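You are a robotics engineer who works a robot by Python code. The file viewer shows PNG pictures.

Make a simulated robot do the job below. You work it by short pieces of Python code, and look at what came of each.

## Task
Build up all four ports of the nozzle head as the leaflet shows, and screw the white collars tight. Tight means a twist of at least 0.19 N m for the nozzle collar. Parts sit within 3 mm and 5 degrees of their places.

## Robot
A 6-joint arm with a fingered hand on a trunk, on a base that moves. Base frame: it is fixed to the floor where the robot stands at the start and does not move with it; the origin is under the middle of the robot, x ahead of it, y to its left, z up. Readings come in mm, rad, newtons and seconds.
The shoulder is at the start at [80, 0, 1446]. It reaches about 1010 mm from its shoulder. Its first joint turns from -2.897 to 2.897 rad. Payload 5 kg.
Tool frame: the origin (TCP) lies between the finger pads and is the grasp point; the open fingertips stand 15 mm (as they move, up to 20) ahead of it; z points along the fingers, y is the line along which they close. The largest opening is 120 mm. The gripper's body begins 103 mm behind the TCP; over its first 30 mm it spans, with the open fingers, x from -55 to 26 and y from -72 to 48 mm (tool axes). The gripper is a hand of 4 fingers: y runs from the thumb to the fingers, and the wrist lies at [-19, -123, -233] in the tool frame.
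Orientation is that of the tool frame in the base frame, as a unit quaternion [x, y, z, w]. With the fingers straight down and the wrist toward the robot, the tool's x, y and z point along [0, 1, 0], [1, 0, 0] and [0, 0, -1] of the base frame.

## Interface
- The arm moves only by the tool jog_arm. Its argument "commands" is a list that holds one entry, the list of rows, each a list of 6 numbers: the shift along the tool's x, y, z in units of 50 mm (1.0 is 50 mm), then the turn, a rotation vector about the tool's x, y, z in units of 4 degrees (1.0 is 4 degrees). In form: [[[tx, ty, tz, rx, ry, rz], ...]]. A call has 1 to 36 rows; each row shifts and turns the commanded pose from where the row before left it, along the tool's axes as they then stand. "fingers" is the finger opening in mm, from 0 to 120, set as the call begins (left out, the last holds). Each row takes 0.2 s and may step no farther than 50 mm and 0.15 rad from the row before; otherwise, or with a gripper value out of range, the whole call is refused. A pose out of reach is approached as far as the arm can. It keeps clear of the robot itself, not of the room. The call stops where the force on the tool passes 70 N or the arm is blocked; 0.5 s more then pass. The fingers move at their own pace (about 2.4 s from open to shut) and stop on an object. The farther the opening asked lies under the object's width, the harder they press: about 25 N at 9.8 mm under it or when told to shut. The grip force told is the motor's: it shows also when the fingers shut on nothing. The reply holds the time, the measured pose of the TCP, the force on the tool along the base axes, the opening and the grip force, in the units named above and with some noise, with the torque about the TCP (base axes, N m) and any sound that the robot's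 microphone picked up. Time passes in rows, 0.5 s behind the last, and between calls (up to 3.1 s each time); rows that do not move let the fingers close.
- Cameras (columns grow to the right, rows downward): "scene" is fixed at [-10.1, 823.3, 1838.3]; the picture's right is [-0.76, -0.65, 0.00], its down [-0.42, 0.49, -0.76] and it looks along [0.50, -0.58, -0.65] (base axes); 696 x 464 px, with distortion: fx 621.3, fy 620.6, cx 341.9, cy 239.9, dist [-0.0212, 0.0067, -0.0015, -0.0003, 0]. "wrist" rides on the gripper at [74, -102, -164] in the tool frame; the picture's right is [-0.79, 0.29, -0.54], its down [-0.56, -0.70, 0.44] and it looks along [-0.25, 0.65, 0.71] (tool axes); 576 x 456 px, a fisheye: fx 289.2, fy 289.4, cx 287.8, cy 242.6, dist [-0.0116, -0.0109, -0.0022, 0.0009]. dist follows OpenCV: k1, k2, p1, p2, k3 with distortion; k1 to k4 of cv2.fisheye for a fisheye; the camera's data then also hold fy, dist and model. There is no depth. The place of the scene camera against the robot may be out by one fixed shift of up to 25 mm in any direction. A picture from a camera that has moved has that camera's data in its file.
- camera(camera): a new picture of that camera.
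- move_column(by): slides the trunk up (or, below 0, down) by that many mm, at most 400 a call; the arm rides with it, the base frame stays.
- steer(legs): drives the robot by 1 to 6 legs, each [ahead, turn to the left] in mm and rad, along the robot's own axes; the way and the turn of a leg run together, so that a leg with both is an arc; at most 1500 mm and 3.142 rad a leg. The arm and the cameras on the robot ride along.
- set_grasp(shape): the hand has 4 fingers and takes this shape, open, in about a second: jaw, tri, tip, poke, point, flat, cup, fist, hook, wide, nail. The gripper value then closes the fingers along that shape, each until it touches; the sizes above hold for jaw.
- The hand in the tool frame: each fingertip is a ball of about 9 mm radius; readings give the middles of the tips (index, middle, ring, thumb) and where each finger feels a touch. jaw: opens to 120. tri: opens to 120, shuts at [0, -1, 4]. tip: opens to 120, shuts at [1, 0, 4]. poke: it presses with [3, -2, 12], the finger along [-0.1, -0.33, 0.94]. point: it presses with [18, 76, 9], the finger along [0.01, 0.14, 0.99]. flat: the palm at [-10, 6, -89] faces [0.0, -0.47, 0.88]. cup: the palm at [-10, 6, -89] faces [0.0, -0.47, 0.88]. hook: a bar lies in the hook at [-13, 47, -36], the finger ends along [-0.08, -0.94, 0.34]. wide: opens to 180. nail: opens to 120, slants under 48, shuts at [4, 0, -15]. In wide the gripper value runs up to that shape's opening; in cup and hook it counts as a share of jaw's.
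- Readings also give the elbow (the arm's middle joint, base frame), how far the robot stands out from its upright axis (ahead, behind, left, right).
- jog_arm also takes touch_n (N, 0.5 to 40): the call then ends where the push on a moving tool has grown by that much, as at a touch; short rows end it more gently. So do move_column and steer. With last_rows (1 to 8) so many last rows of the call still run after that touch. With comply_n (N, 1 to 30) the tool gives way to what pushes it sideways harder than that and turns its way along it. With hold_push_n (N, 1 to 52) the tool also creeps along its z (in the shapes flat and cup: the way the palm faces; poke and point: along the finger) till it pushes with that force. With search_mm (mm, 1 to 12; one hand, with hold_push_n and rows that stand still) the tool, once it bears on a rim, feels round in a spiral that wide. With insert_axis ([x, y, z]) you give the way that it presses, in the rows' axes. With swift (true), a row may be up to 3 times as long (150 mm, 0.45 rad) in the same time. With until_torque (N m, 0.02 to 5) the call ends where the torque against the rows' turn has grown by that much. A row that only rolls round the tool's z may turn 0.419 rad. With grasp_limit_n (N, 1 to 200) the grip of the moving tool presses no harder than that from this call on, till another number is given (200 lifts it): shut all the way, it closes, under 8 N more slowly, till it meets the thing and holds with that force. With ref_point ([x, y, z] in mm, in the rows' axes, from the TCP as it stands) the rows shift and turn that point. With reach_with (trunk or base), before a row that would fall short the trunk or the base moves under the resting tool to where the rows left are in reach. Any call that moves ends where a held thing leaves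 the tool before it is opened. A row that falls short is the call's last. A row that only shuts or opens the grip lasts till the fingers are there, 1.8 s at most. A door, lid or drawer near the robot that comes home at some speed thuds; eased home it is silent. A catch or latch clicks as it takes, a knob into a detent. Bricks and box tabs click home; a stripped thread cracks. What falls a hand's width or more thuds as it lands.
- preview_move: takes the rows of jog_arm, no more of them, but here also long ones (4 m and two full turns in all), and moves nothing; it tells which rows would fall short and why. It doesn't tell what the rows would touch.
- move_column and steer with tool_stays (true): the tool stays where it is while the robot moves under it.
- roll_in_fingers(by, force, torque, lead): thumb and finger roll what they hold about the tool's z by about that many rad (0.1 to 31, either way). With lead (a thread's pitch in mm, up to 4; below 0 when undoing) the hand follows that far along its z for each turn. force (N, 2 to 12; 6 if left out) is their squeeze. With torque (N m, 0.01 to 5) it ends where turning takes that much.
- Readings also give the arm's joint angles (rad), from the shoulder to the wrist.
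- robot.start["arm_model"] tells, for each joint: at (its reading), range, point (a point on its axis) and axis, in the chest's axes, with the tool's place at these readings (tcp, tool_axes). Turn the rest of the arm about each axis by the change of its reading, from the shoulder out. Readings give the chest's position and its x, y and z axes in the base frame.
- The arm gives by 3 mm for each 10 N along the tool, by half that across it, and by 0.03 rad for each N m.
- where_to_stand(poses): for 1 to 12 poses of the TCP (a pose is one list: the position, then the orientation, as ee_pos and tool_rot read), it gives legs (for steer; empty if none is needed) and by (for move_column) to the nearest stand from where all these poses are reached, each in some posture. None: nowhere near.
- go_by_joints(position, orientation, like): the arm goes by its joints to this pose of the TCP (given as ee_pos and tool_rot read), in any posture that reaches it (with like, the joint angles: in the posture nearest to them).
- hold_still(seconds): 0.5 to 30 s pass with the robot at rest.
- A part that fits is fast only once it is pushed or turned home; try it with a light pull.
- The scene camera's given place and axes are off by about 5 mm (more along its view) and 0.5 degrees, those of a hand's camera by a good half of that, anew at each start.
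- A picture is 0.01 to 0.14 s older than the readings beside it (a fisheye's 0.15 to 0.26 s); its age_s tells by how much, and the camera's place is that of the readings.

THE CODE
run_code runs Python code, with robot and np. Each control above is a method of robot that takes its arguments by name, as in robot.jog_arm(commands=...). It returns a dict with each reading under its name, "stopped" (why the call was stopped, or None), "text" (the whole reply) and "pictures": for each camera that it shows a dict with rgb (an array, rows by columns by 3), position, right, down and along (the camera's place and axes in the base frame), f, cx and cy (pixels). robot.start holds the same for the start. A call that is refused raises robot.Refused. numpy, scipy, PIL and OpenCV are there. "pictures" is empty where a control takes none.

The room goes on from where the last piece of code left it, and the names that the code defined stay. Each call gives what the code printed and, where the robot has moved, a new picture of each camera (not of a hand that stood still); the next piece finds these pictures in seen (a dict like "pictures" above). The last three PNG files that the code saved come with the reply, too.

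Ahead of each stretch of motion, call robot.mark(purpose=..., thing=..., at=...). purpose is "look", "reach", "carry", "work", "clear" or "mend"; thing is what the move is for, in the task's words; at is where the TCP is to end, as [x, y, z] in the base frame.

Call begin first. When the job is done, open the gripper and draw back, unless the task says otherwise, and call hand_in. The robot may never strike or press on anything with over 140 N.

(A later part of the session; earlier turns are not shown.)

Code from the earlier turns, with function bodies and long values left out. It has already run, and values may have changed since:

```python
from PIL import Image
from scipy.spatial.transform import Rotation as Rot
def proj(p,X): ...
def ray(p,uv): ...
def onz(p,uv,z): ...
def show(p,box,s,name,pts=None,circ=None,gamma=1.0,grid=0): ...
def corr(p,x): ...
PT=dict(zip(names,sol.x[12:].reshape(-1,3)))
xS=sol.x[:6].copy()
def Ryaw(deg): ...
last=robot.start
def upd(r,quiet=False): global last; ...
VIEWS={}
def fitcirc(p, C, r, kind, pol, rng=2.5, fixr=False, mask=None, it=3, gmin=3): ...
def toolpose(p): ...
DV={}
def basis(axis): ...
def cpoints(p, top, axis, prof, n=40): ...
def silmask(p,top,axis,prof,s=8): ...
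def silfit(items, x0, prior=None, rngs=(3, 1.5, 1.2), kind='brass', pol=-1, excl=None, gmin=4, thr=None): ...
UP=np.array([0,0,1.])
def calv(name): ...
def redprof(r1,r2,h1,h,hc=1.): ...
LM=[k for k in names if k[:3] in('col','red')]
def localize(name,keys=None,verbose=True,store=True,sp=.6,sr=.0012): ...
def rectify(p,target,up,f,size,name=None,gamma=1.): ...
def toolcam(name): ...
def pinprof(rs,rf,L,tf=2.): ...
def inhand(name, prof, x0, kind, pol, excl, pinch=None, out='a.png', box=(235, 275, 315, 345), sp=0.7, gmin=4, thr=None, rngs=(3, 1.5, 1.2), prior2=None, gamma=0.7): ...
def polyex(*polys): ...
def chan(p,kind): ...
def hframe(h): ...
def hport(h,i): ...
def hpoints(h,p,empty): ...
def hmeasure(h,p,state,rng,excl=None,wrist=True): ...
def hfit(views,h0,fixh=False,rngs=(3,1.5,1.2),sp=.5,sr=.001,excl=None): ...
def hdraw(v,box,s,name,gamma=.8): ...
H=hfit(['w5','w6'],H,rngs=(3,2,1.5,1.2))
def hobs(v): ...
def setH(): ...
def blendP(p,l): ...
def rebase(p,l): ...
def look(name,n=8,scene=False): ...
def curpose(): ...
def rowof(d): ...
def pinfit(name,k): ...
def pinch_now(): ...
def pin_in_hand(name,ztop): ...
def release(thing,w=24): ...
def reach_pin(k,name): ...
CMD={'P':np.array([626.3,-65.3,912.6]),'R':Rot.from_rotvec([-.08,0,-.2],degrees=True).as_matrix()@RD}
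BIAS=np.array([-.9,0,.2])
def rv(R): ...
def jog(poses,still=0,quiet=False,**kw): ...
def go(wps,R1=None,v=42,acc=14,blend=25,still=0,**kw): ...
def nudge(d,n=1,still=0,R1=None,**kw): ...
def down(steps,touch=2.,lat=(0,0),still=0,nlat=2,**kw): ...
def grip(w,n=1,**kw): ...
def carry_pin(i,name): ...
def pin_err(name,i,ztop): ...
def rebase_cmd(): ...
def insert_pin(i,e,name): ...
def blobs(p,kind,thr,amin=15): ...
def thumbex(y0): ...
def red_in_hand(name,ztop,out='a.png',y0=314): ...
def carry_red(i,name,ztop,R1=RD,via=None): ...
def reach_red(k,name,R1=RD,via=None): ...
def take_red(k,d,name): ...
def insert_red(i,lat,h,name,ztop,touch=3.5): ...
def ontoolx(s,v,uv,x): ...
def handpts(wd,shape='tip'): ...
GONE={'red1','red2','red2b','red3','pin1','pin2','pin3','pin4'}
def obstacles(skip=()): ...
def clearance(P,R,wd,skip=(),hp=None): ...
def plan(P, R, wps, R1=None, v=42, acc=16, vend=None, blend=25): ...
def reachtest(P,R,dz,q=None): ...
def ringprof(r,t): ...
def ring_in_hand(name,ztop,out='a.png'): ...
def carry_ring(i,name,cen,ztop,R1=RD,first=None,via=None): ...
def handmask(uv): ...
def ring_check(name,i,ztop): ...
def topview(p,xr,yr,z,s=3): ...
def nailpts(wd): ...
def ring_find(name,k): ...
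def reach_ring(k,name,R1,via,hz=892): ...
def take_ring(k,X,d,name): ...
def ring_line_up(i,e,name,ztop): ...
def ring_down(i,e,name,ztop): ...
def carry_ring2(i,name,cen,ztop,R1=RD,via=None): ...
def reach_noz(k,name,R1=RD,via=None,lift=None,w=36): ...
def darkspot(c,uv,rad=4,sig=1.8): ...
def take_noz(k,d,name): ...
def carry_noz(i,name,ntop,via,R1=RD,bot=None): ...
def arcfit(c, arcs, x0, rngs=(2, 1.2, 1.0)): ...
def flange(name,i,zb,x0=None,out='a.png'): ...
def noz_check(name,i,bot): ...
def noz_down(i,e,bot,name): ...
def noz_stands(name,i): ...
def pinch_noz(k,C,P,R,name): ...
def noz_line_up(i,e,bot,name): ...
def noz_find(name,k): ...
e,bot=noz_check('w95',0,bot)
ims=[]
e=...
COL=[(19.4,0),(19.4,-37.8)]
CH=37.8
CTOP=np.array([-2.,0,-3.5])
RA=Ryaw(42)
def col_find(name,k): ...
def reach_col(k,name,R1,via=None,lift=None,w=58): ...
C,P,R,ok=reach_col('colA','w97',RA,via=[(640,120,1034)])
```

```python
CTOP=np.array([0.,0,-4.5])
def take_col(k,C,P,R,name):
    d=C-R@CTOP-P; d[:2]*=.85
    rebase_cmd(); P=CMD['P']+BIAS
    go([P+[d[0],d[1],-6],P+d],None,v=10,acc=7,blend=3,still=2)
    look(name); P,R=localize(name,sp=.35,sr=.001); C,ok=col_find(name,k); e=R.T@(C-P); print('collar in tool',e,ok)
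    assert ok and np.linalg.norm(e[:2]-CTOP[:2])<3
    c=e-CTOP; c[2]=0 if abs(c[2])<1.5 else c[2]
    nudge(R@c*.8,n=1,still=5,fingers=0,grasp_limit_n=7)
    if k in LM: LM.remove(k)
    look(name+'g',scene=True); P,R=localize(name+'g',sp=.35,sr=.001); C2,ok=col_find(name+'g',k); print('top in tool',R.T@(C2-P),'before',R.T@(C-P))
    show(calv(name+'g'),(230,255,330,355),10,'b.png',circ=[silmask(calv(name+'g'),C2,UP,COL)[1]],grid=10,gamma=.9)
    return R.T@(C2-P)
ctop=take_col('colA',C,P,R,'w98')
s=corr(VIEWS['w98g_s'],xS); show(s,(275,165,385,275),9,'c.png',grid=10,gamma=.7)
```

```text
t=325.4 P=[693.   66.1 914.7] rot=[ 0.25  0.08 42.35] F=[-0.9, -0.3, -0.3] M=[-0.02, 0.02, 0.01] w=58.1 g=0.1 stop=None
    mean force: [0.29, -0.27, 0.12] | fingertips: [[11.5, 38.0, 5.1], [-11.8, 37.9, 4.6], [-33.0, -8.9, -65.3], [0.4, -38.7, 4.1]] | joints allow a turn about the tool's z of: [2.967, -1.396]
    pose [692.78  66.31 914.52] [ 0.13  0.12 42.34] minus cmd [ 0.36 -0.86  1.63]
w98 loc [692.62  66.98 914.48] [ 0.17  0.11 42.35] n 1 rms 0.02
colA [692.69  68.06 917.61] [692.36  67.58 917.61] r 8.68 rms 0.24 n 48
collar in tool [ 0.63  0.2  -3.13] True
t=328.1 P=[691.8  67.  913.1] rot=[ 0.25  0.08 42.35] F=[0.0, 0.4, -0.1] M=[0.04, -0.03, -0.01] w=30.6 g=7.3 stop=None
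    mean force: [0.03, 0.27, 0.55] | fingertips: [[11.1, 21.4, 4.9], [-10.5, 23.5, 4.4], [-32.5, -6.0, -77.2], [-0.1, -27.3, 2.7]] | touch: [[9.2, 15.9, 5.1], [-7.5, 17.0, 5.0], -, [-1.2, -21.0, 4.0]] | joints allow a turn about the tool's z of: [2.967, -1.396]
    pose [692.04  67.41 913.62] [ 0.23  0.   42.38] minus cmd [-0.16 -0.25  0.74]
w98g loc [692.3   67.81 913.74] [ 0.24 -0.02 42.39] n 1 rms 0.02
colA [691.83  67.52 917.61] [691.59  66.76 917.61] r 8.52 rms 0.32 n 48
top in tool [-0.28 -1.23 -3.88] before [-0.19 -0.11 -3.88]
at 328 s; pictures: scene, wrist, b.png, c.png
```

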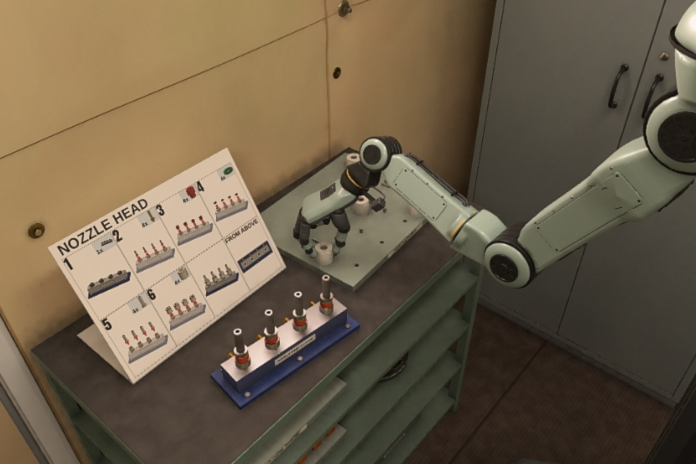

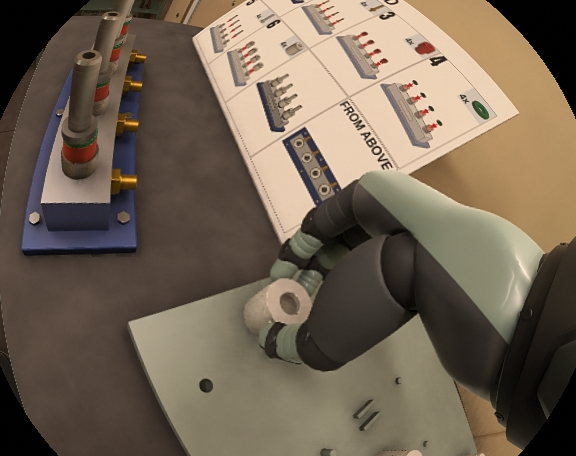

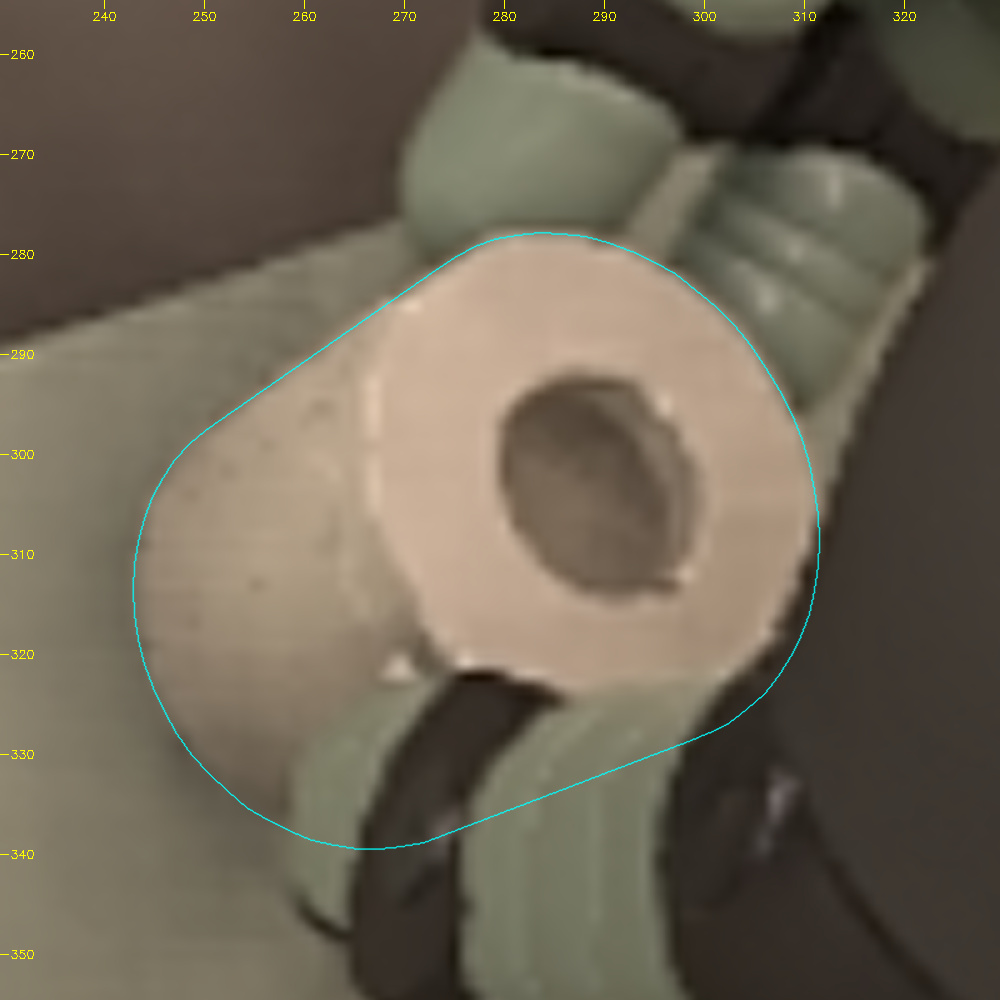

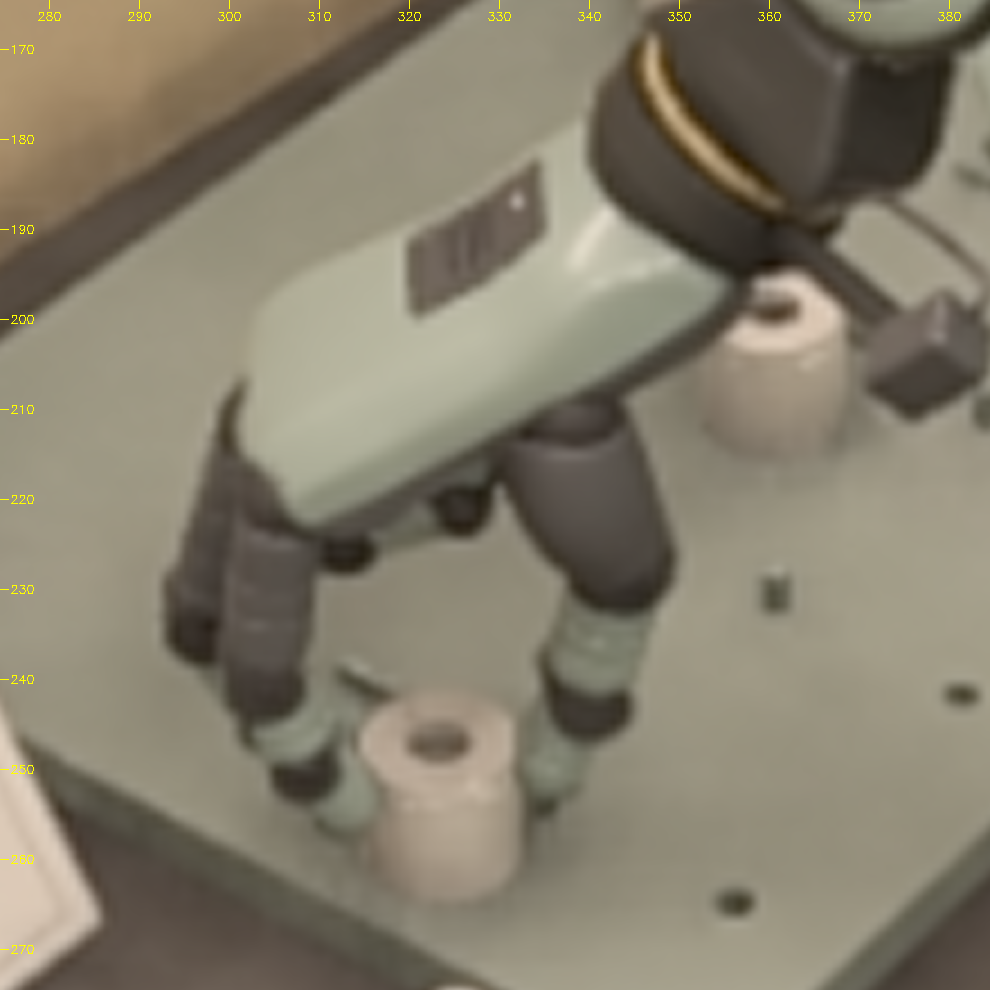

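```python
def jx(sname,wname,uv,x):
    s=corr(VIEWS[sname],xS); P,R=toolpose(corr(VIEWS[wname],DV[wname])); o=R.T@(s['position']-P); d=R.T@np.ravel(ray(s,np.array(uv,float)))
    return o+d*(x-o[0])/d[0]
px=lambda a,b:(275+a/9-.5,165+b/9-.5)
for nm,uv,x in [('iMCP',px(272,520),10),('iPIP',px(265,690),11),('iDIP',px(305,778),11),('itip',px(345,805),11),('mMCP',px(250,410),-12),('mPIP',px(200,630),-12),('tCMC',px(560,430),2),('tMCP',px(625,565),1),('tIP',px(588,712),0),('ttip',px(555,770),0),('rPIP',px(345,545),-33),('rDIP',px(462,510),-33)]:
    print(nm,jx('w98g_s','w98g',uv,x))
s=corr(VIEWS['w97_s'],xS); show(s,(275,155,385,265),9,'c.png',grid=10,gamma=.7)
```

```text
iMCP [ 10.   37.1 -84.4]
iPIP [ 11.    41.12 -32.13]
iDIP [11.   32.53 -3.13]
itip [11.   22.97  6.21]
mMCP [ -12.     41.76 -100.72]
mPIP [-12.    57.29 -32.69]
tCMC [   2.    -32.02 -102.8 ]
tMCP [  1.   -47.38 -60.02]
tIP [  0.   -38.06 -12.44]
ttip [  0.   -29.65   6.4 ]
rPIP [-33.    21.06 -41.4 ]
rDIP [-33.    -8.32 -51.46]
at 328 s; pictures: c.png
```

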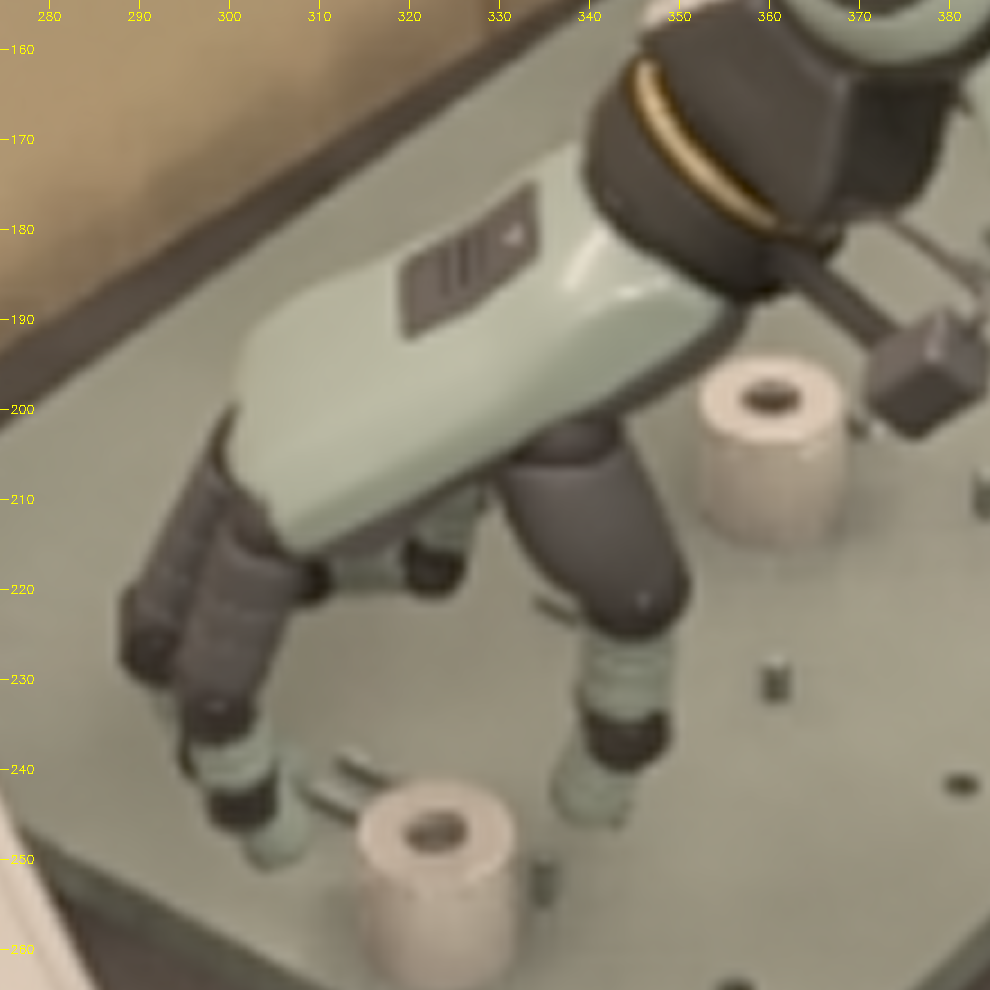

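```python
px2=lambda a,b:(275+a/9-.5,155+b/9-.5)
for nm,uv,x in [('iMCP',px2(255,530),10),('iPIP',px2(215,705),11),('iDIP',px2(242,795),11),('itip',px2(272,835),11),('mPIP',px2(155,645),-12),('tCMC',px2(560,435),2),('tMCP',px2(640,590),1),('tIP',px2(625,730),0),('ttip',px2(592,790),0),('rPIP',px2(300,575),-33),('rDIP',px2(432,565),-33)]:
    print(nm,jx('w97_s','w97',uv,x))
def tripts(f):
    # f=0: shut on the collar, f=1: open to 58
    A=[[((11,22.5,5),9),((11,32.5,-4),10),((11,42,-33),11),((10,37,-84),12)],
       [((-11,23.5,5),9),((-12,39,-6),10),((-12,57.5,-33),11),((-12,42,-90),12)],
       [((-34,40,-86),12),((-33,24,-42),11),((-33,-8,-51),10),((-33,-6,-77),9)],
       [((0,-28,4),10),((0,-38,-13),11),((1,-47.5,-60),14),((2,-32,-103),16)]]
    B=[[((11,38,5),9),((11,45,-6),10),((11,52,-34),11),((10,37,-84),12)],
       [((-12,38,5),9),((-12,52,-7),10),((-12,67,-35),11),((-12,42,-90),12)],
       [((-34,40,-86),12),((-33,33,-42),11),((-33,0,-42),10),((-33,-9,-65),9)],
       [((0,-39,4),10),((0,-47,-15),11),((1,-51,-61),14),((2,-32,-103),16)]]
    X=[];r=[]
    for ca,cb in zip(A,B):
        c=[(np.array(p)*(1-f)+np.array(q)*f,ra) for (p,ra),(q,_) in zip(ca,cb)]
        for (p,ra),(q,rb) in zip(c[:-1],c[1:]):
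            for t in np.linspace(0,1,8): X.append(p*(1-t)+q*t); r.append(ra*(1-t)+rb*t)
    return np.array(X),np.array(r)
def nclear(i,yaw,z,f):
    X,r=tripts(f); X=np.r_[hport(H,i)[:2],z]+X@Ryaw(yaw).T; out=[]
    for j in (i-1,i+1):
        m=99
        if 0<=j<4:
            C=hport(H,j)
            for top,ro in [(1002,7.8),(956,19.4)]:
                dr=np.hypot(X[:,0]-C[0],X[:,1]-C[1])-ro; dz=X[:,2]-top
                m=min(m,(np.where((dr<0)&(dz<0),np.maximum(dr,dz),np.hypot(np.maximum(dr,0),np.maximum(dz,0)))-r).min())
        out.append(round(m,1))
    return out
for yaw in range(-90,121,10): print(yaw,nclear(1,yaw,950,0),nclear(1,yaw,950,.6))
```

```text
iMCP [ 10.    39.01 -89.88]
iPIP [ 11.    51.06 -37.59]
iDIP [11.   45.96 -8.73]
itip [11.   39.24  4.53]
mPIP [-12.    65.94 -38.05]
tCMC [   2.    -33.14 -109.18]
tMCP [  1.   -51.83 -61.17]
tIP [  0.   -48.11 -16.52]
ttip [  0.   -39.88   2.58]
rPIP [-33.    30.5  -41.82]
rDIP [-33.    -2.06 -43.74]
-90 [np.float64(-8.6), np.float64(1.7)] [np.float64(-14.0), np.float64(-1.4)]
-80 [np.float64(-7.1), np.float64(5.3)] [np.float64(-9.5), np.float64(2.0)]
-70 [np.float64(-1.4), np.float64(9.7)] [np.float64(-5.3), np.float64(7.4)]
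-60 [np.float64(3.3), np.float64(15.4)] [np.float64(1.4), np.float64(13.9)]
-50 [np.float64(5.4), np.float64(21.5)] [np.float64(2.9), np.float64(20.9)]
-40 [np.float64(6.7), np.float64(27.8)] [np.float64(5.9), np.float64(28.0)]
-30 [np.float64(11.1), np.float64(33.7)] [np.float64(11.5), np.float64(34.4)]
-20 [np.float64(15.1), np.float64(38.1)] [np.float64(15.3), np.float64(40.3)]
-10 [np.float64(17.0), np.float64(33.8)] [np.float64(17.1), np.float64(38.0)]
0 [np.float64(16.6), np.float64(29.5)] [np.float64(17.2), np.float64(32.2)]
10 [np.float64(16.5), np.float64(25.2)] [np.float64(18.3), np.float64(26.4)]
20 [np.float64(18.4), np.float64(19.6)] [np.float64(21.0), np.float64(20.3)]
30 [np.float64(22.0), np.float64(13.9)] [np.float64(23.6), np.float64(13.2)]
40 [np.float64(17.7), np.float64(8.9)] [np.float64(16.6), np.float64(6.5)]
50 [np.float64(11.8), np.float64(5.2)] [np.float64(9.7), np.float64(1.0)]
60 [np.float64(6.8), np.float64(3.3)] [np.float64(3.8), np.float64(-2.5)]
70 [np.float64(3.3), np.float64(3.4)] [np.float64(-0.4), np.float64(-3.1)]
80 [np.float64(0.8), np.float64(-1.1)] [np.float64(-2.3), np.float64(-3.9)]
90 [np.float64(1.7), np.float64(-8.6)] [np.float64(-1.4), np.float64(-14.0)]
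100 [np.float64(5.3), np.float64(-7.1)] [np.float64(2.0), np.float64(-9.5)]
110 [np.float64(9.7), np.float64(-1.4)] [np.float64(7.4), np.float64(-5.3)]
120 [np.float64(15.4), np.float64(3.3)] [np.float64(13.9), np.float64(1.4)]
at 328 s; pictures: none, as the robot has not moved
```

```python
NZ={3:np.array([594.57,404.12,1001.6]),2:np.array([584.89,336.4,1001.6]),1:np.array([575.41,268.58,1001.6]),0:np.array([564.68,201.04,1001.6])}
excol=polyex([(255,345),(258,325),(266,317),(285,318),(300,318),(308,300),(310,280),(300,278),(290,274),(272,278),(262,270),(262,240),(360,240),(360,380),(255,380)])
def col_in_hand(name,ctop,out='a.png'):
    c=toolcam(name); f=fitcirc(c,ctop,8.7,'R',1,rng=2.5); top=f['C']
    x,bot,d,im=inhand(name,COL,np.r_[top,0,0],'l_R',-1,excol,pinch=None,out=None,box=(230,255,330,355),rngs=(3,1.5,1.2),prior2=lambda x:list((x[:3]-top)/.15),gmin=3,gamma=.9)
    print('hole',top,'r %.2f rms %.2f'%(f['r'],f['rms']))
    if out: Image.fromarray(im).save(out)
    return x[:3],bot,d
def col_check(name,i,ctop,out='a.png',scene=True):
    look(name,scene=scene); hfit([name],H,fixh=True,sp=.35); P,R=toolpose(corr(VIEWS[name],DV[name]))
    top,bot,d=col_in_hand(name,ctop,out); T=P+R@top; B=P+R@bot
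    print('top - nozzle tip',T-NZ[i],'bottom - nozzle tip',B-NZ[i],'bottom - rim',B-hport(H,i),'lean',np.degrees((R@d)[:2]))
    if scene:
        s=corr(VIEWS[name+'_s'],xS); u=proj(s,hport(H,i))[0].astype(int)
        show(s,(u[0]-45,u[1]-75,u[0]+45,u[1]+15),11,'c.png',grid=10,gamma=.7,circ=[silmask(s,T,-R@d,COL)[1]])
    return T,B,top
def carry_col(i,name,ctop,R1,via=[],zl=1062):
    tg=NZ[i]+[0,0,7+CH]-R1@ctop; robot.mark(purpose='carry',thing='white collar',at=[float(v) for v in hport(H,i)+[0,0,CH]-R1@ctop])
    rebase_cmd(); P=CMD['P']+BIAS
    wps=([np.r_[P[:2],zl-30]] if P[2]<zl-40 else [])+via+[tg+[0,0,22],tg]
    go(wps,R1,still=3,blend=26,acc=13)
    return col_check(name,i,ctop)
GONE.add('colA')
T,B,ctop=carry_col(3,'w99',ctop,Ryaw(48),via=[(665,180,1066)])
```

```text
t=332.1 P=[ 595.3  404.8 1043.1] rot=[ 0.17  0.   47.69] F=[-0.2, -0.2, -1.2] M=[0.01, 0.03, 0.0] w=31.0 g=7.2 stop=None
    mean force: [0.14, 0.25, -0.6] | fingertips: [[11.4, 22.6, 5.2], [-10.5, 23.5, 4.4], [-32.8, -5.1, -77.0], [1.6, -27.4, 3.0]] | touch: [[9.3, 15.9, 4.8], [-8.7, 18.5, 5.2], -, [-1.7, -19.6, 2.9]] | joints allow a turn about the tool's z of: [1.745, -1.745]
    pose [ 594.43  405.35 1042.27] [ 0.14 -0.21 47.7 ] minus cmd [-1.65  0.14 -0.05]
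w99 pose [ 595.16  405.09 1042.55] [ 0.1  -0.24 47.7 ] d [0.65 0.07 0.17] n 113 med 0.17
w99 top [ 0.15 -1.47 -3.86] bottom [-0.83 -0.47 33.92] lean deg [-1.49  1.51] rms 0.41 n 37
hole [ 0.18 -1.42 -3.88] r 8.62 rms 0.28
top - nozzle tip [-0.52 -0.03 44.8 ] bottom - nozzle tip [0.99 0.17 7.04] bottom - rim [ 0.63  0.12 81.6 ] lean [2.29 0.31]
at 332 s; pictures: scene, wrist, a.png, c.png
```

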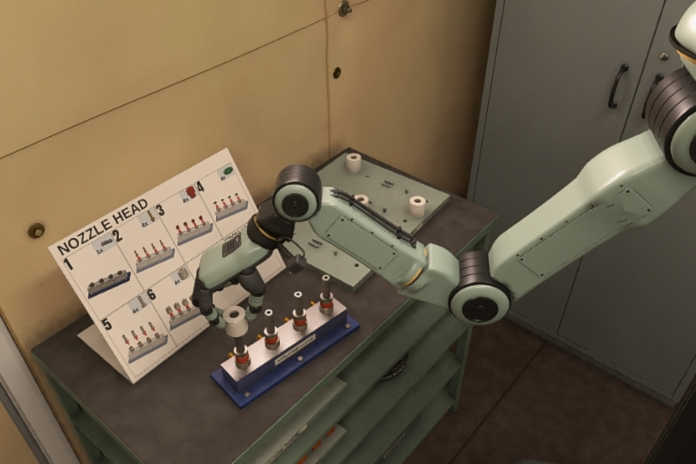

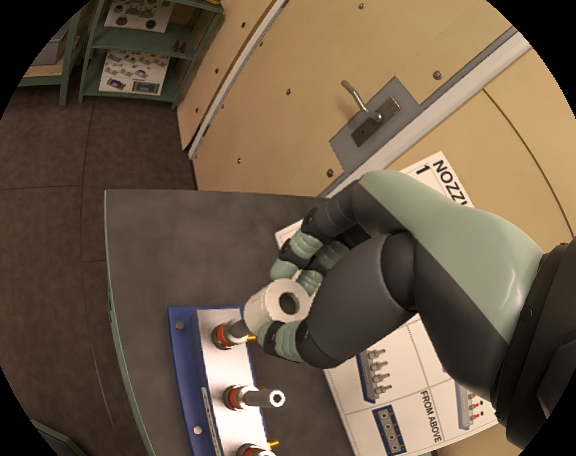

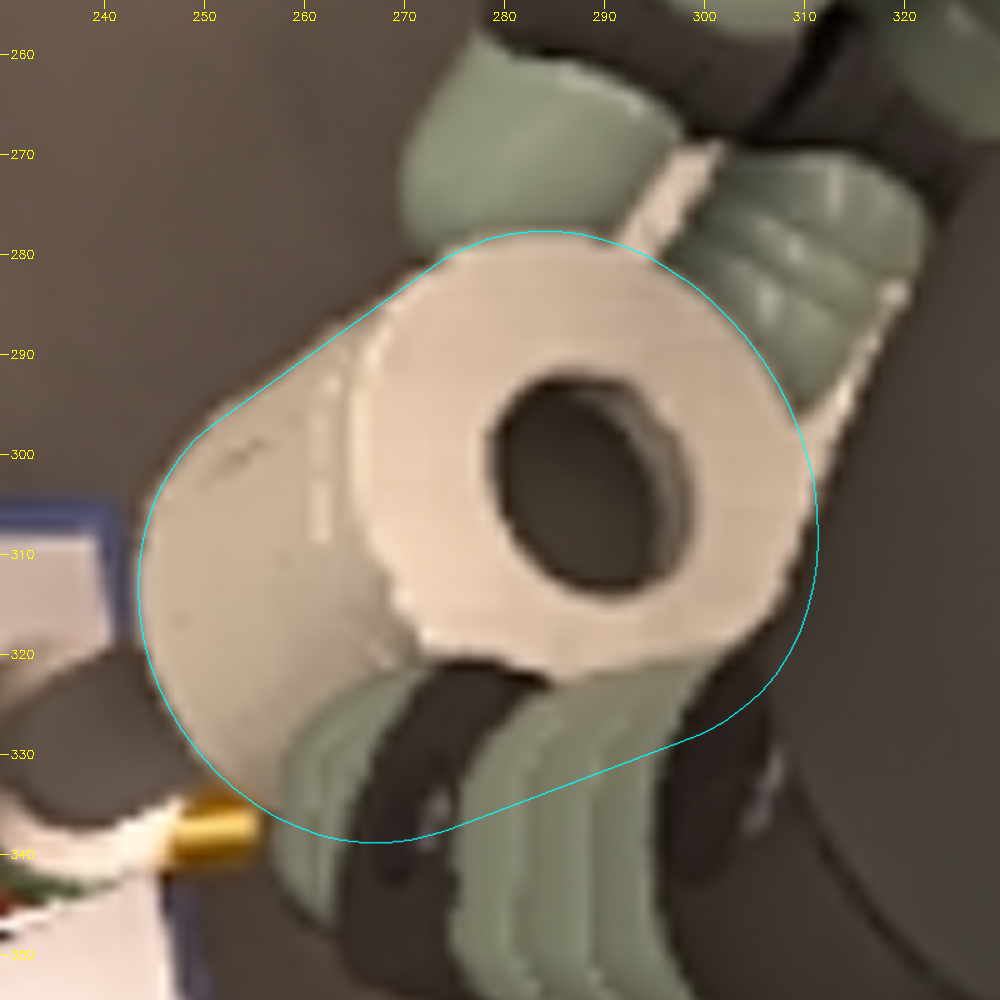

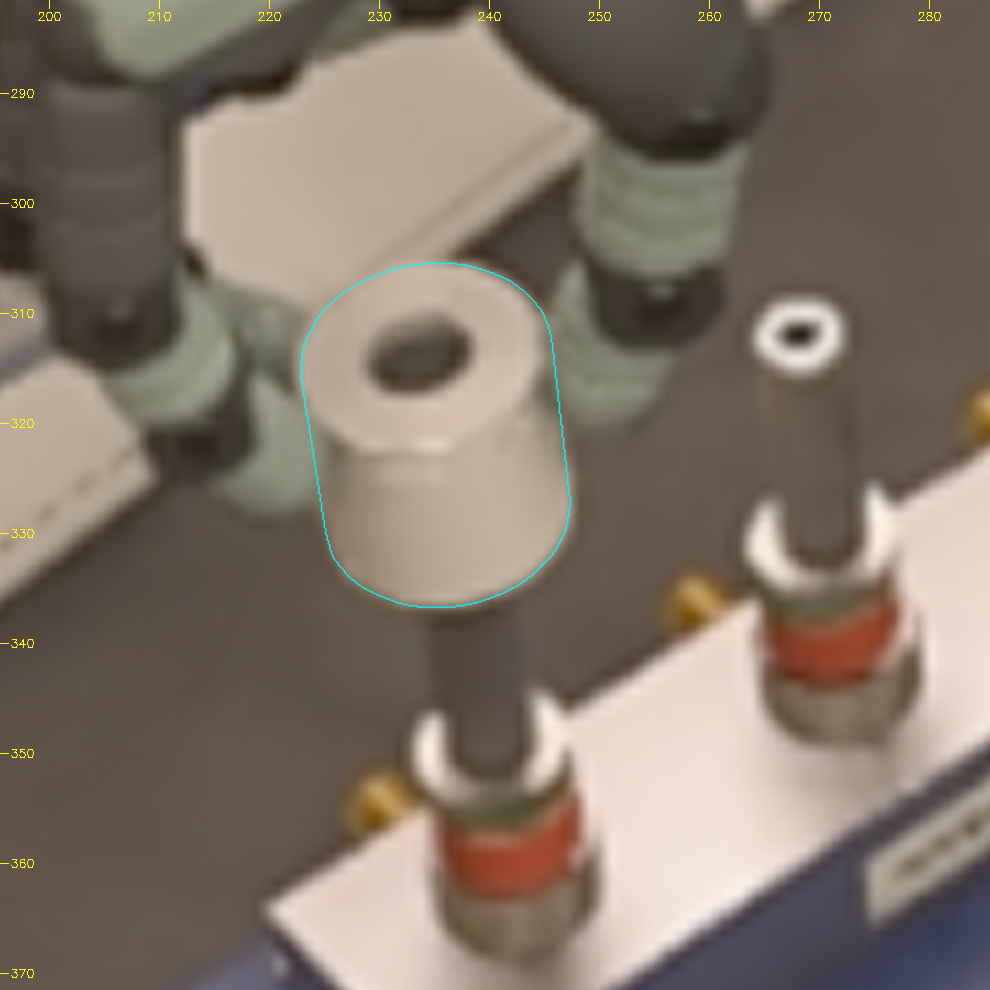

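```python
s=corr(VIEWS['w99_s'],xS); c=calv('w99')
# standing collars as a reference for radius and height
for v,k,cc_ in [('w97','colA',None),('w98','colA',None),('w91','colD',None),('w78','colB',None),('w99_s','colC',s),('w99_s','colD',s)]:
    p=cc_ or calv(v); C=fitcirc(p,PT[k],8.7,'R',1,rng=2.5)['C']
    ex_=None if cc_ else (lambda uv:handmask(uv)|(uv[:,1]>448))
    x,info=silfit([(p,lambda x:(C,UP,[(x[0],0),(x[0],-x[1])]))],[19.4,37.8],kind='red',pol=-1,excl=ex_,gmin=1.2,rngs=(2,1.2,1.))
    print(v,k,x,'rms %.2f n %d'%(info['rms'],info['n']))
P,R=toolpose(corr(VIEWS['w99'],DV['w99']))
exs=polyex([(190,300),(222,300),(232,306),(240,303),(246,308),(262,300),(262,322),(246,321),(228,322),(224,326),(190,330)])
for nm,items in [('wrist',[(c,0)]),('both',[(c,0),(s,1)])]:
  for kind in ['l_R','red']:
    f=lambda x:(x[:3],-np.array([x[3],x[4],-1.]),[(x[5],0),(x[5],-x[6])])
    x,info=silfit([(p,f) for p,_ in items],np.r_[T,0,0,19.4,37.8],prior=lambda x:np.r_[(x[:3]-T)/.2,(x[5]-19.4)/.3,(x[6]-37.8)/.15],kind=kind,pol=-1,excl=lambda uv:(excol(uv)&(uv[:,0]>254))|exs(uv)&(uv[:,0].mean()<250),gmin=2)
    print(nm,kind,x[:3]-NZ[3],'lean',np.degrees(x[3:5]),x[5:],'rms %.2f n %d'%(info['rms'],info['n']))
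print(fitcirc(s,T,8.7,'R',1,rng=2)['C']-NZ[3])
```

```text
w97 colA [19.52 36.34] rms 0.21 n 33
w98 colA [19.44 37.04] rms 0.27 n 26
w91 colD [19.45 36.74] rms 0.28 n 61
w78 colB [19.34 37.37] rms 0.26 n 70
w99_s colC [19.64 36.06] rms 0.18 n 74
w99_s colD [19.56 36.31] rms 0.20 n 74
wrist l_R [-0.54 -0.04 44.78] lean [2.05 0.67] [19.2  37.79] rms 0.34 n 38
wrist red [-0.54 -0.03 44.79] lean [1.86 0.92] [19.34 37.8 ] rms 0.28 n 36
both l_R [-0.53 -0.04 44.8 ] lean [1.9  0.34] [19.22 37.78] rms 0.28 n 68
both red [-0.54 -0.02 44.8 ] lean [1.78 0.87] [19.31 37.79] rms 0.26 n 62
[ 0.42  0.62 44.8 ]
at 332 s; pictures: none, as the robot has not moved
```

```python
COL=[(19.45,0),(19.45,-36.7)]
def col_over(i,T,ctop,name):
    e=T-NZ[i]; h=e[2]-9.5
    rebase_cmd(); P=CMD['P']+BIAS; d=np.r_[-e[:2]*.8,-h]
    go([P+[d[0],d[1],-6],P+d],None,v=10,acc=6,blend=3,still=3)
    return col_check(name,i,ctop)
T,B,ctop=col_over(3,T,ctop,'w100')
```

```text
t=333.8 P=[ 596.3  405.6 1004.6] rot=[ 0.17  0.   47.69] F=[0.7, -0.2, 0.4] M=[-0.03, 0.0, -0.04] w=31.1 g=7.2 stop=None
    mean force: [0.3, 0.27, -0.1] | fingertips: [[11.4, 22.6, 5.2], [-10.5, 23.5, 4.4], [-32.8, -5.1, -77.0], [-0.3, -26.7, 3.3]] | touch: [[9.2, 16.0, 5.2], [-8.4, 18.2, 4.5], -, [-1.1, -18.7, 2.7]] | joints allow a turn about the tool's z of: [1.92, -1.745]
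    pose [ 595.5   406.17 1004.75] [ 0.06 -0.2  47.76] minus cmd [ 0.21  0.79 -2.12]
w100 pose [ 595.91  406.2  1004.96] [ 0.05 -0.24 47.75] d [ 0.28 -0.09  0.11] n 108 med 0.19
w100 top [-0.39 -0.71 -3.83] bottom [-0.59 -1.79 32.85] lean deg [-0.31 -1.69] rms 0.33 n 39
hole [-0.32 -0.59 -3.86] r 8.67 rms 0.29
top - nozzle tip [1.15 1.29 7.19] bottom - nozzle tip [  0.69   0.44 -29.5 ] bottom - rim [ 0.33  0.39 45.07] lean [-0.71 -1.32]
at 334 s; pictures: scene, wrist, a.png, c.png
```

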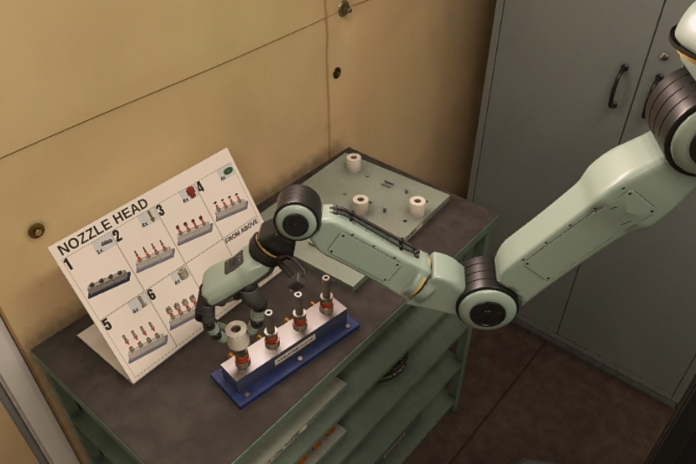

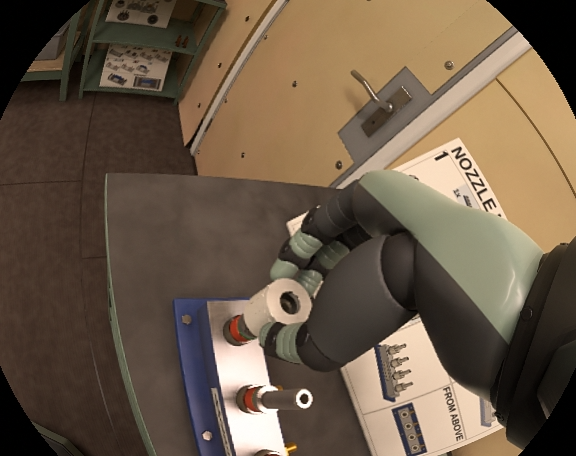

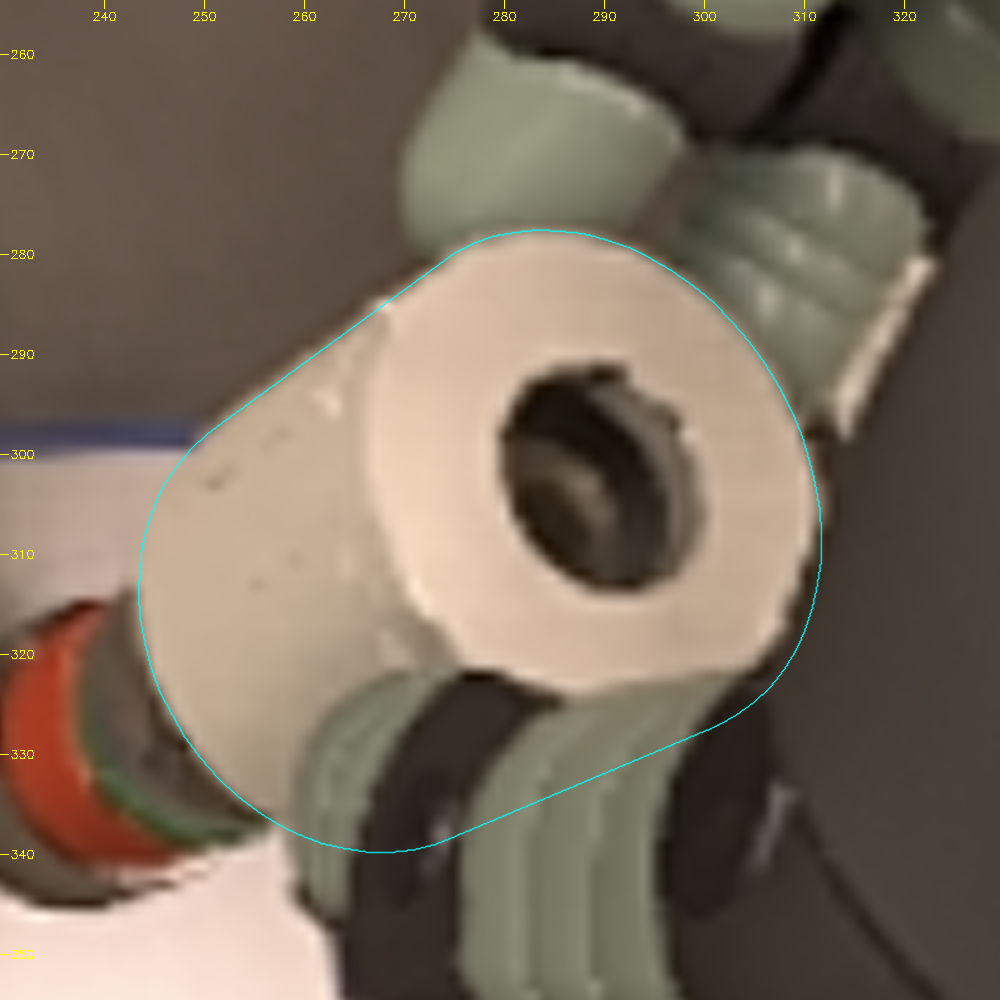

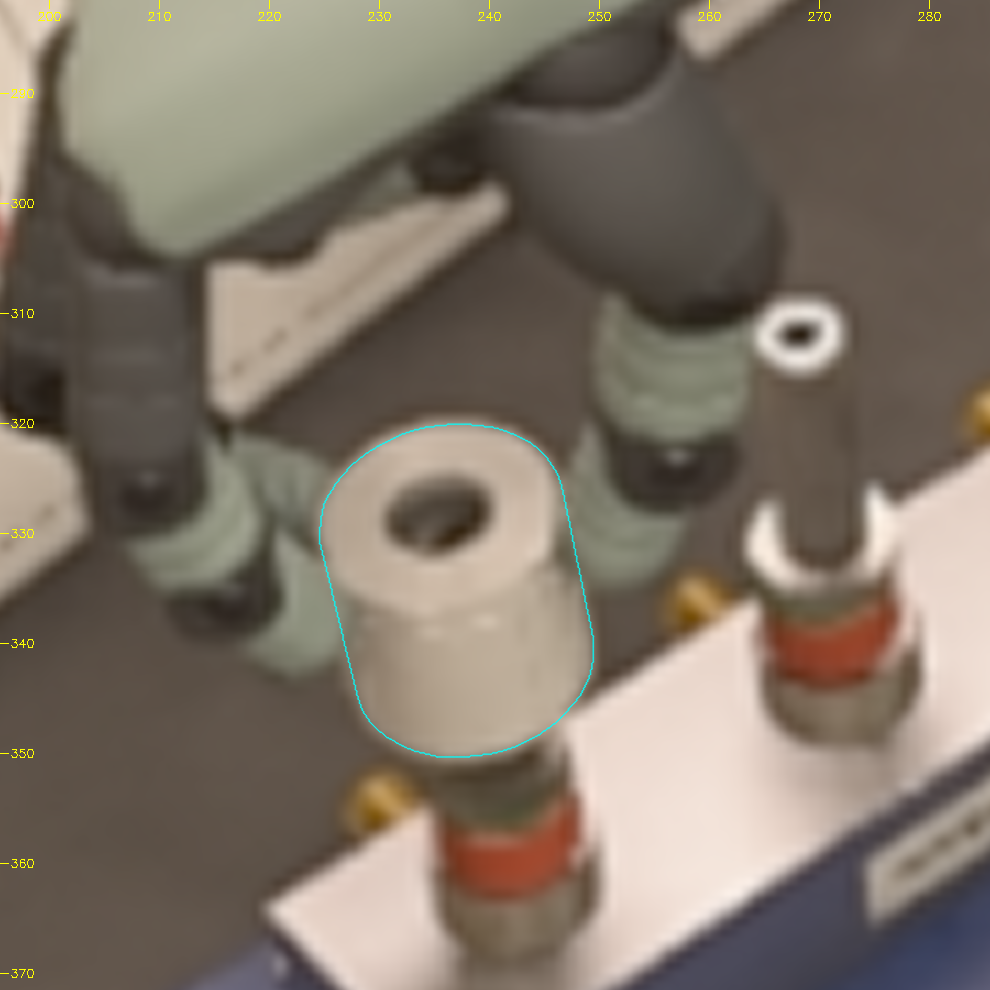

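```python
def col_down(i,T,ctop,name,aim=(0,0)):
    e=T-NZ[i]; rebase_cmd()
    down([.4,1,1.2,1.5,1.5,2,2.5,3,3,3,2,1.5,1.5,2,3,3,3,3,2]+[1.5]*8,touch=3,lat=(np.array(aim)-e[:2])*.95,nlat=1)
    return col_check(name,i,ctop)
T,B,ctop=col_down(3,T,ctop,'w101')
```

```text
t=339.1 P=[596.1 403.8 960.6] rot=[ 0.17  0.   47.69] F=[0.0, 0.6, -0.1] M=[-0.03, -0.03, -0.04] w=27.9 g=7.2 stop=stopped in row 24: the force on the tool changed by as much as was asked; the commanded pose now lies on the row's line, as far along as the tool got
    fingertips: [[11.9, 21.4, 4.1], [-10.5, 22.1, 4.8], [-32.8, -5.1, -77.0], [2.5, -26.9, 3.8]] | touch: [[9.7, 16.1, 5.7], [-7.7, 16.5, 5.4], -, [-0.2, -20.2, 4.0]] | joints allow a turn about the tool's z of: [2.269, -1.571] | stopped in row 24: the force on the tool changed by as much as was asked; the commanded pose now lies on the row's line, as far along as the tool got
    pose [595.17 404.56 960.63] [ 0.06 -0.16 47.71] minus cmd [ 0.31 -0.39  0.2 ]
w101 pose [595.6  404.63 960.78] [ 0.06 -0.2  47.7 ] d [ 0.29 -0.08  0.16] n 82 med 0.19
w101 top [ 0.02 -1.26 -3.82] bottom [ 0.55 -1.82 32.87] lean deg [ 0.82 -0.87] rms 0.32 n 37
hole [ 0.02 -1.24 -3.83] r 9.14 rms 0.32
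top - nozzle tip [  0.15  -0.42 -37.01] bottom - nozzle tip [ -0.51  -0.39 -73.7 ] bottom - rim [-0.88 -0.44  0.87] lean [-1.04  0.04]
at 339 s; pictures: scene, wrist, a.png, c.png
```

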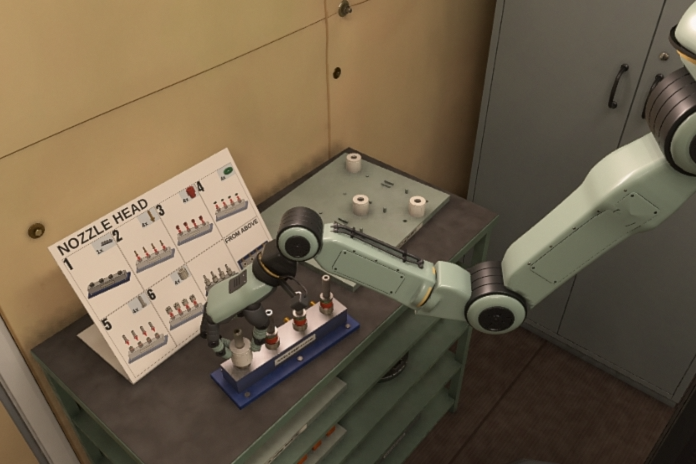

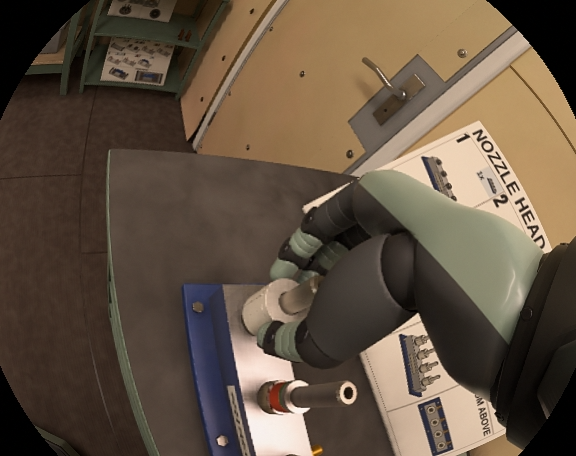

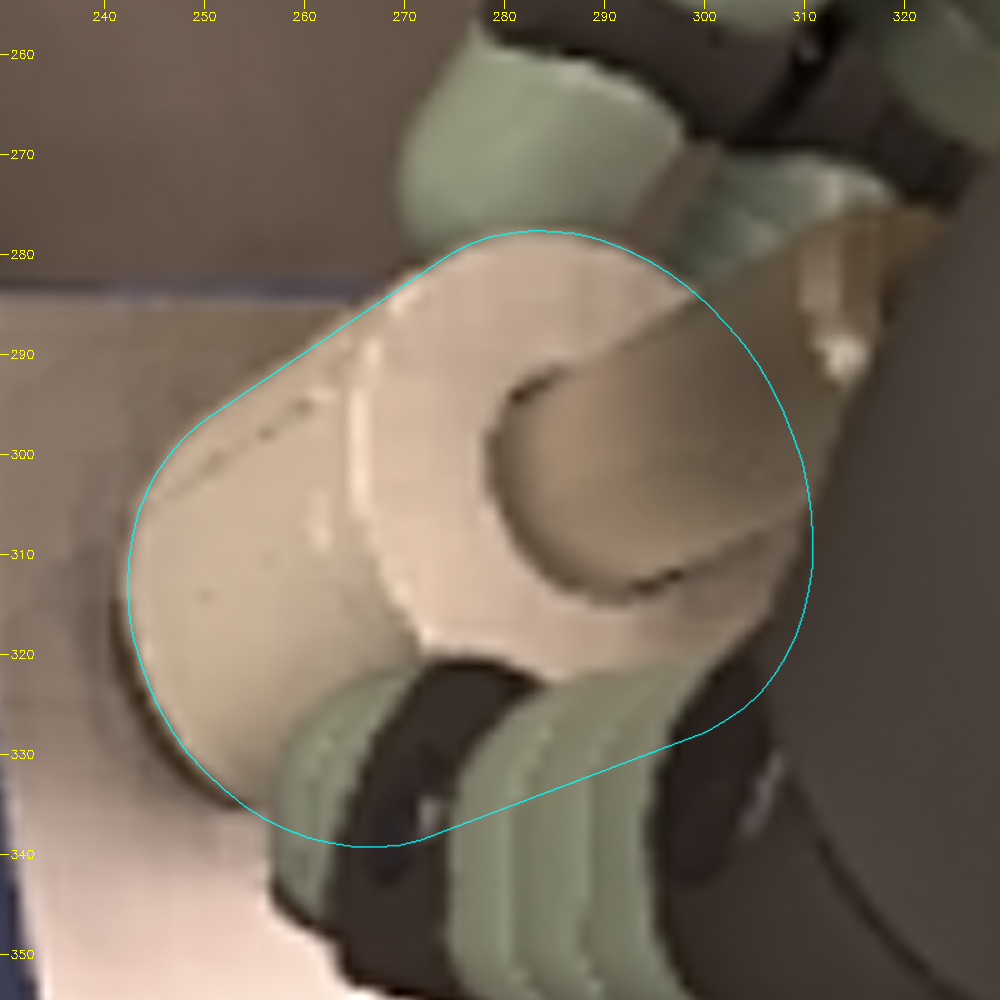

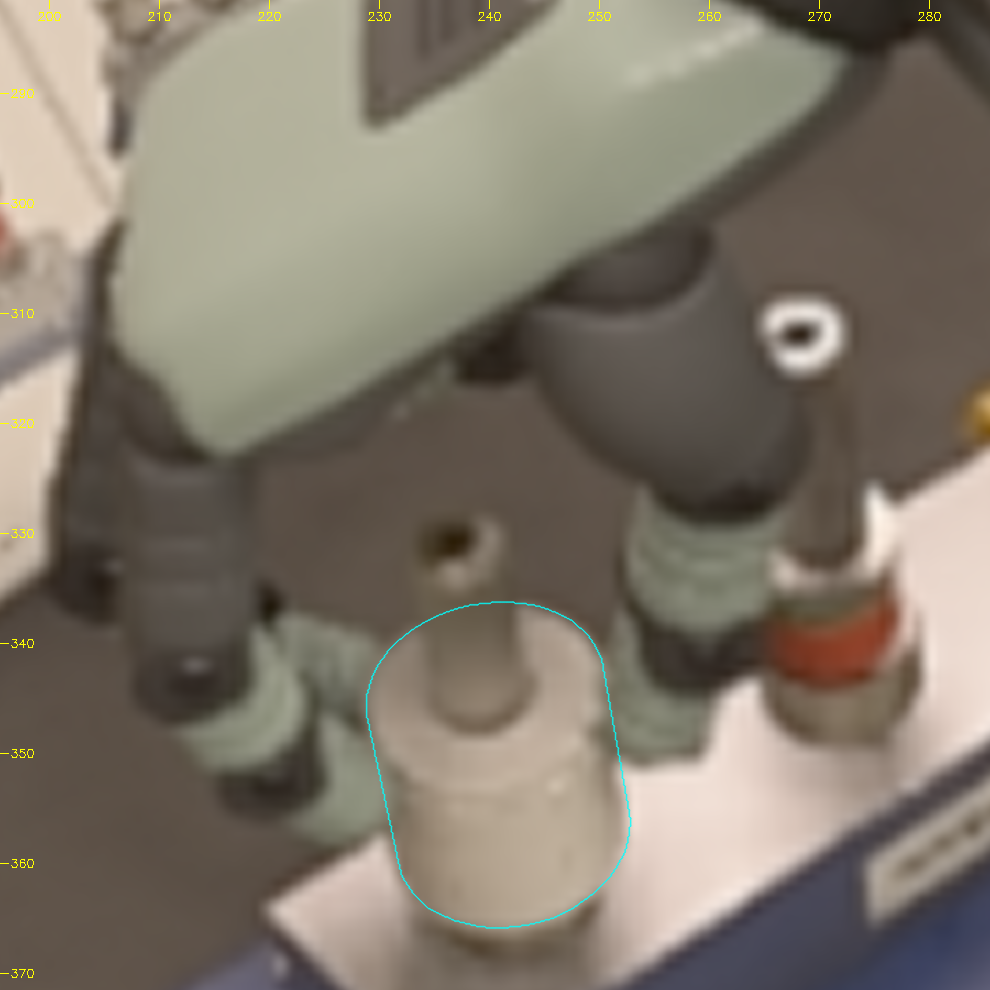

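```python
def yawof(R): return np.degrees(np.arctan2(R[1,1],R[0,1]))
def arc(y1,cen,step=.12,lat=(0,0,0),acc=.06,y0=None,wait=0):
    # poses that turn the tool about the upright axis through cen (tool frame) to the yaw y1
    P0,R0=CMD['P'].copy(),CMD['R'].copy(); a=np.radians(y1-yawof(R0)); A=P0+R0@np.r_[cen[:2],0]
    for n in range(1,37):
        k=np.arange(n); w=np.minimum(np.minimum((k+.8)*acc,(n-k-.2)*acc),step)
        if w.sum()>=abs(a): break
    u=np.cumsum(w)/w.sum(); out=[(P0,R0)]*wait
    for f in u:
        Q=Rot.from_rotvec([0,0,a*f]).as_matrix(); out.append((A+Q@(P0-A)+np.array(lat)*min(1,f*3),Q@R0))
    return out
robot.mark(purpose='work',thing='white collar',at=[float(v) for v in hport(H,3)+[0,0,24]])
rebase_cmd(); jog(arc(-40,ctop,step=.1,lat=(.4,.3,0),wait=1),still=2,hold_push_n=4,until_torque=.15)
print(last['text']); T,B,ctop2=col_check('w102',3,ctop)
```

```text
t=343.3 P=[595.6 403.2 957.8] rot=[ -0.5   -0.17 -39.95] F=[-0.5, 1.5, 4.7] M=[0.03, 0.03, 0.04] w=30.3 g=6.9 stop=None
    mean force: [-0.37, 0.6, 3.67] | fingertips: [[11.9, 21.4, 4.1], [-10.5, 22.1, 4.8], [-32.8, -5.1, -77.0], [1.0, -27.7, 2.1]] | touch: [[9.6, 15.6, 4.4], [-7.0, 16.5, 4.7], -, [-0.8, -19.6, 2.9]] | joints allow a turn about the tool's z of: [0.698, -3.142]
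    pose [595.65 403.12 958.57] [ -0.7   -0.02 -40.14] minus cmd [-0.59 -0.18  0.2 ]
clock: 343.3
ee_pos: [595.6, 403.2, 957.8]
tool_rot: [0.906, 0.423, -0.002, 0.004]
contact_force: [-0.5, 1.5, 4.7]
mean force: [-0.37, 0.6, 3.67]
moment: [0.03, 0.03, 0.04]
width: 30.3
gripper_force: 6.9
shape: tri
fingertips: [[11.9, 21.4, 4.1], [-10.5, 22.1, 4.8], [-32.8, -5.1, -77.0], [1.0, -27.7, 2.1]]
touch: [[9.6, 15.6, 4.4], [-7.0, 16.5, 4.7], -, [-0.8, -19.6, 2.9]]
joint angles: [-0.852, 0.679, 0.0, 1.164, -0.667, -1.782, 1.382]
elbow: [268.2, 217.4, 1135.4]
joints allow a turn about the tool's z of: [0.698, -3.142]
trunk travel left (down, up): [-708.0, 132.0]
robot x, y, heading: [2.6, -3.1, -0.004]
stands out: [654.0, 296.0, 555.0, 338.0]
chest position: [-0.9, -0.7, 1429.1]
chest axes: [[1.0, 0.0001, 0.0006], [-0.0001, 1.0, 0.0001], [-0.0006, -0.0001, 1.0]]
w102 pose [595.87 403.03 958.62] [ -0.7   -0.03 -40.13] d [ 0.03 -0.15  0.08] n 35 med 0.19
w102 top [-0.66 -0.38 -3.81] bottom [ 0.63 -1.91 32.84] lean deg [ 2.01 -2.39] rms 0.45 n 27
hole [-0.64 -0.36 -3.82] r 9.28 rms 0.35
top - nozzle tip [  0.6   -1.31 -39.16] bottom - nozzle tip [  0.13   0.24 -75.83] bottom - rim [-0.24  0.19 -1.26] lean [-0.73  2.42]
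at 343 s; pictures: scene, wrist, a.png, c.png
```

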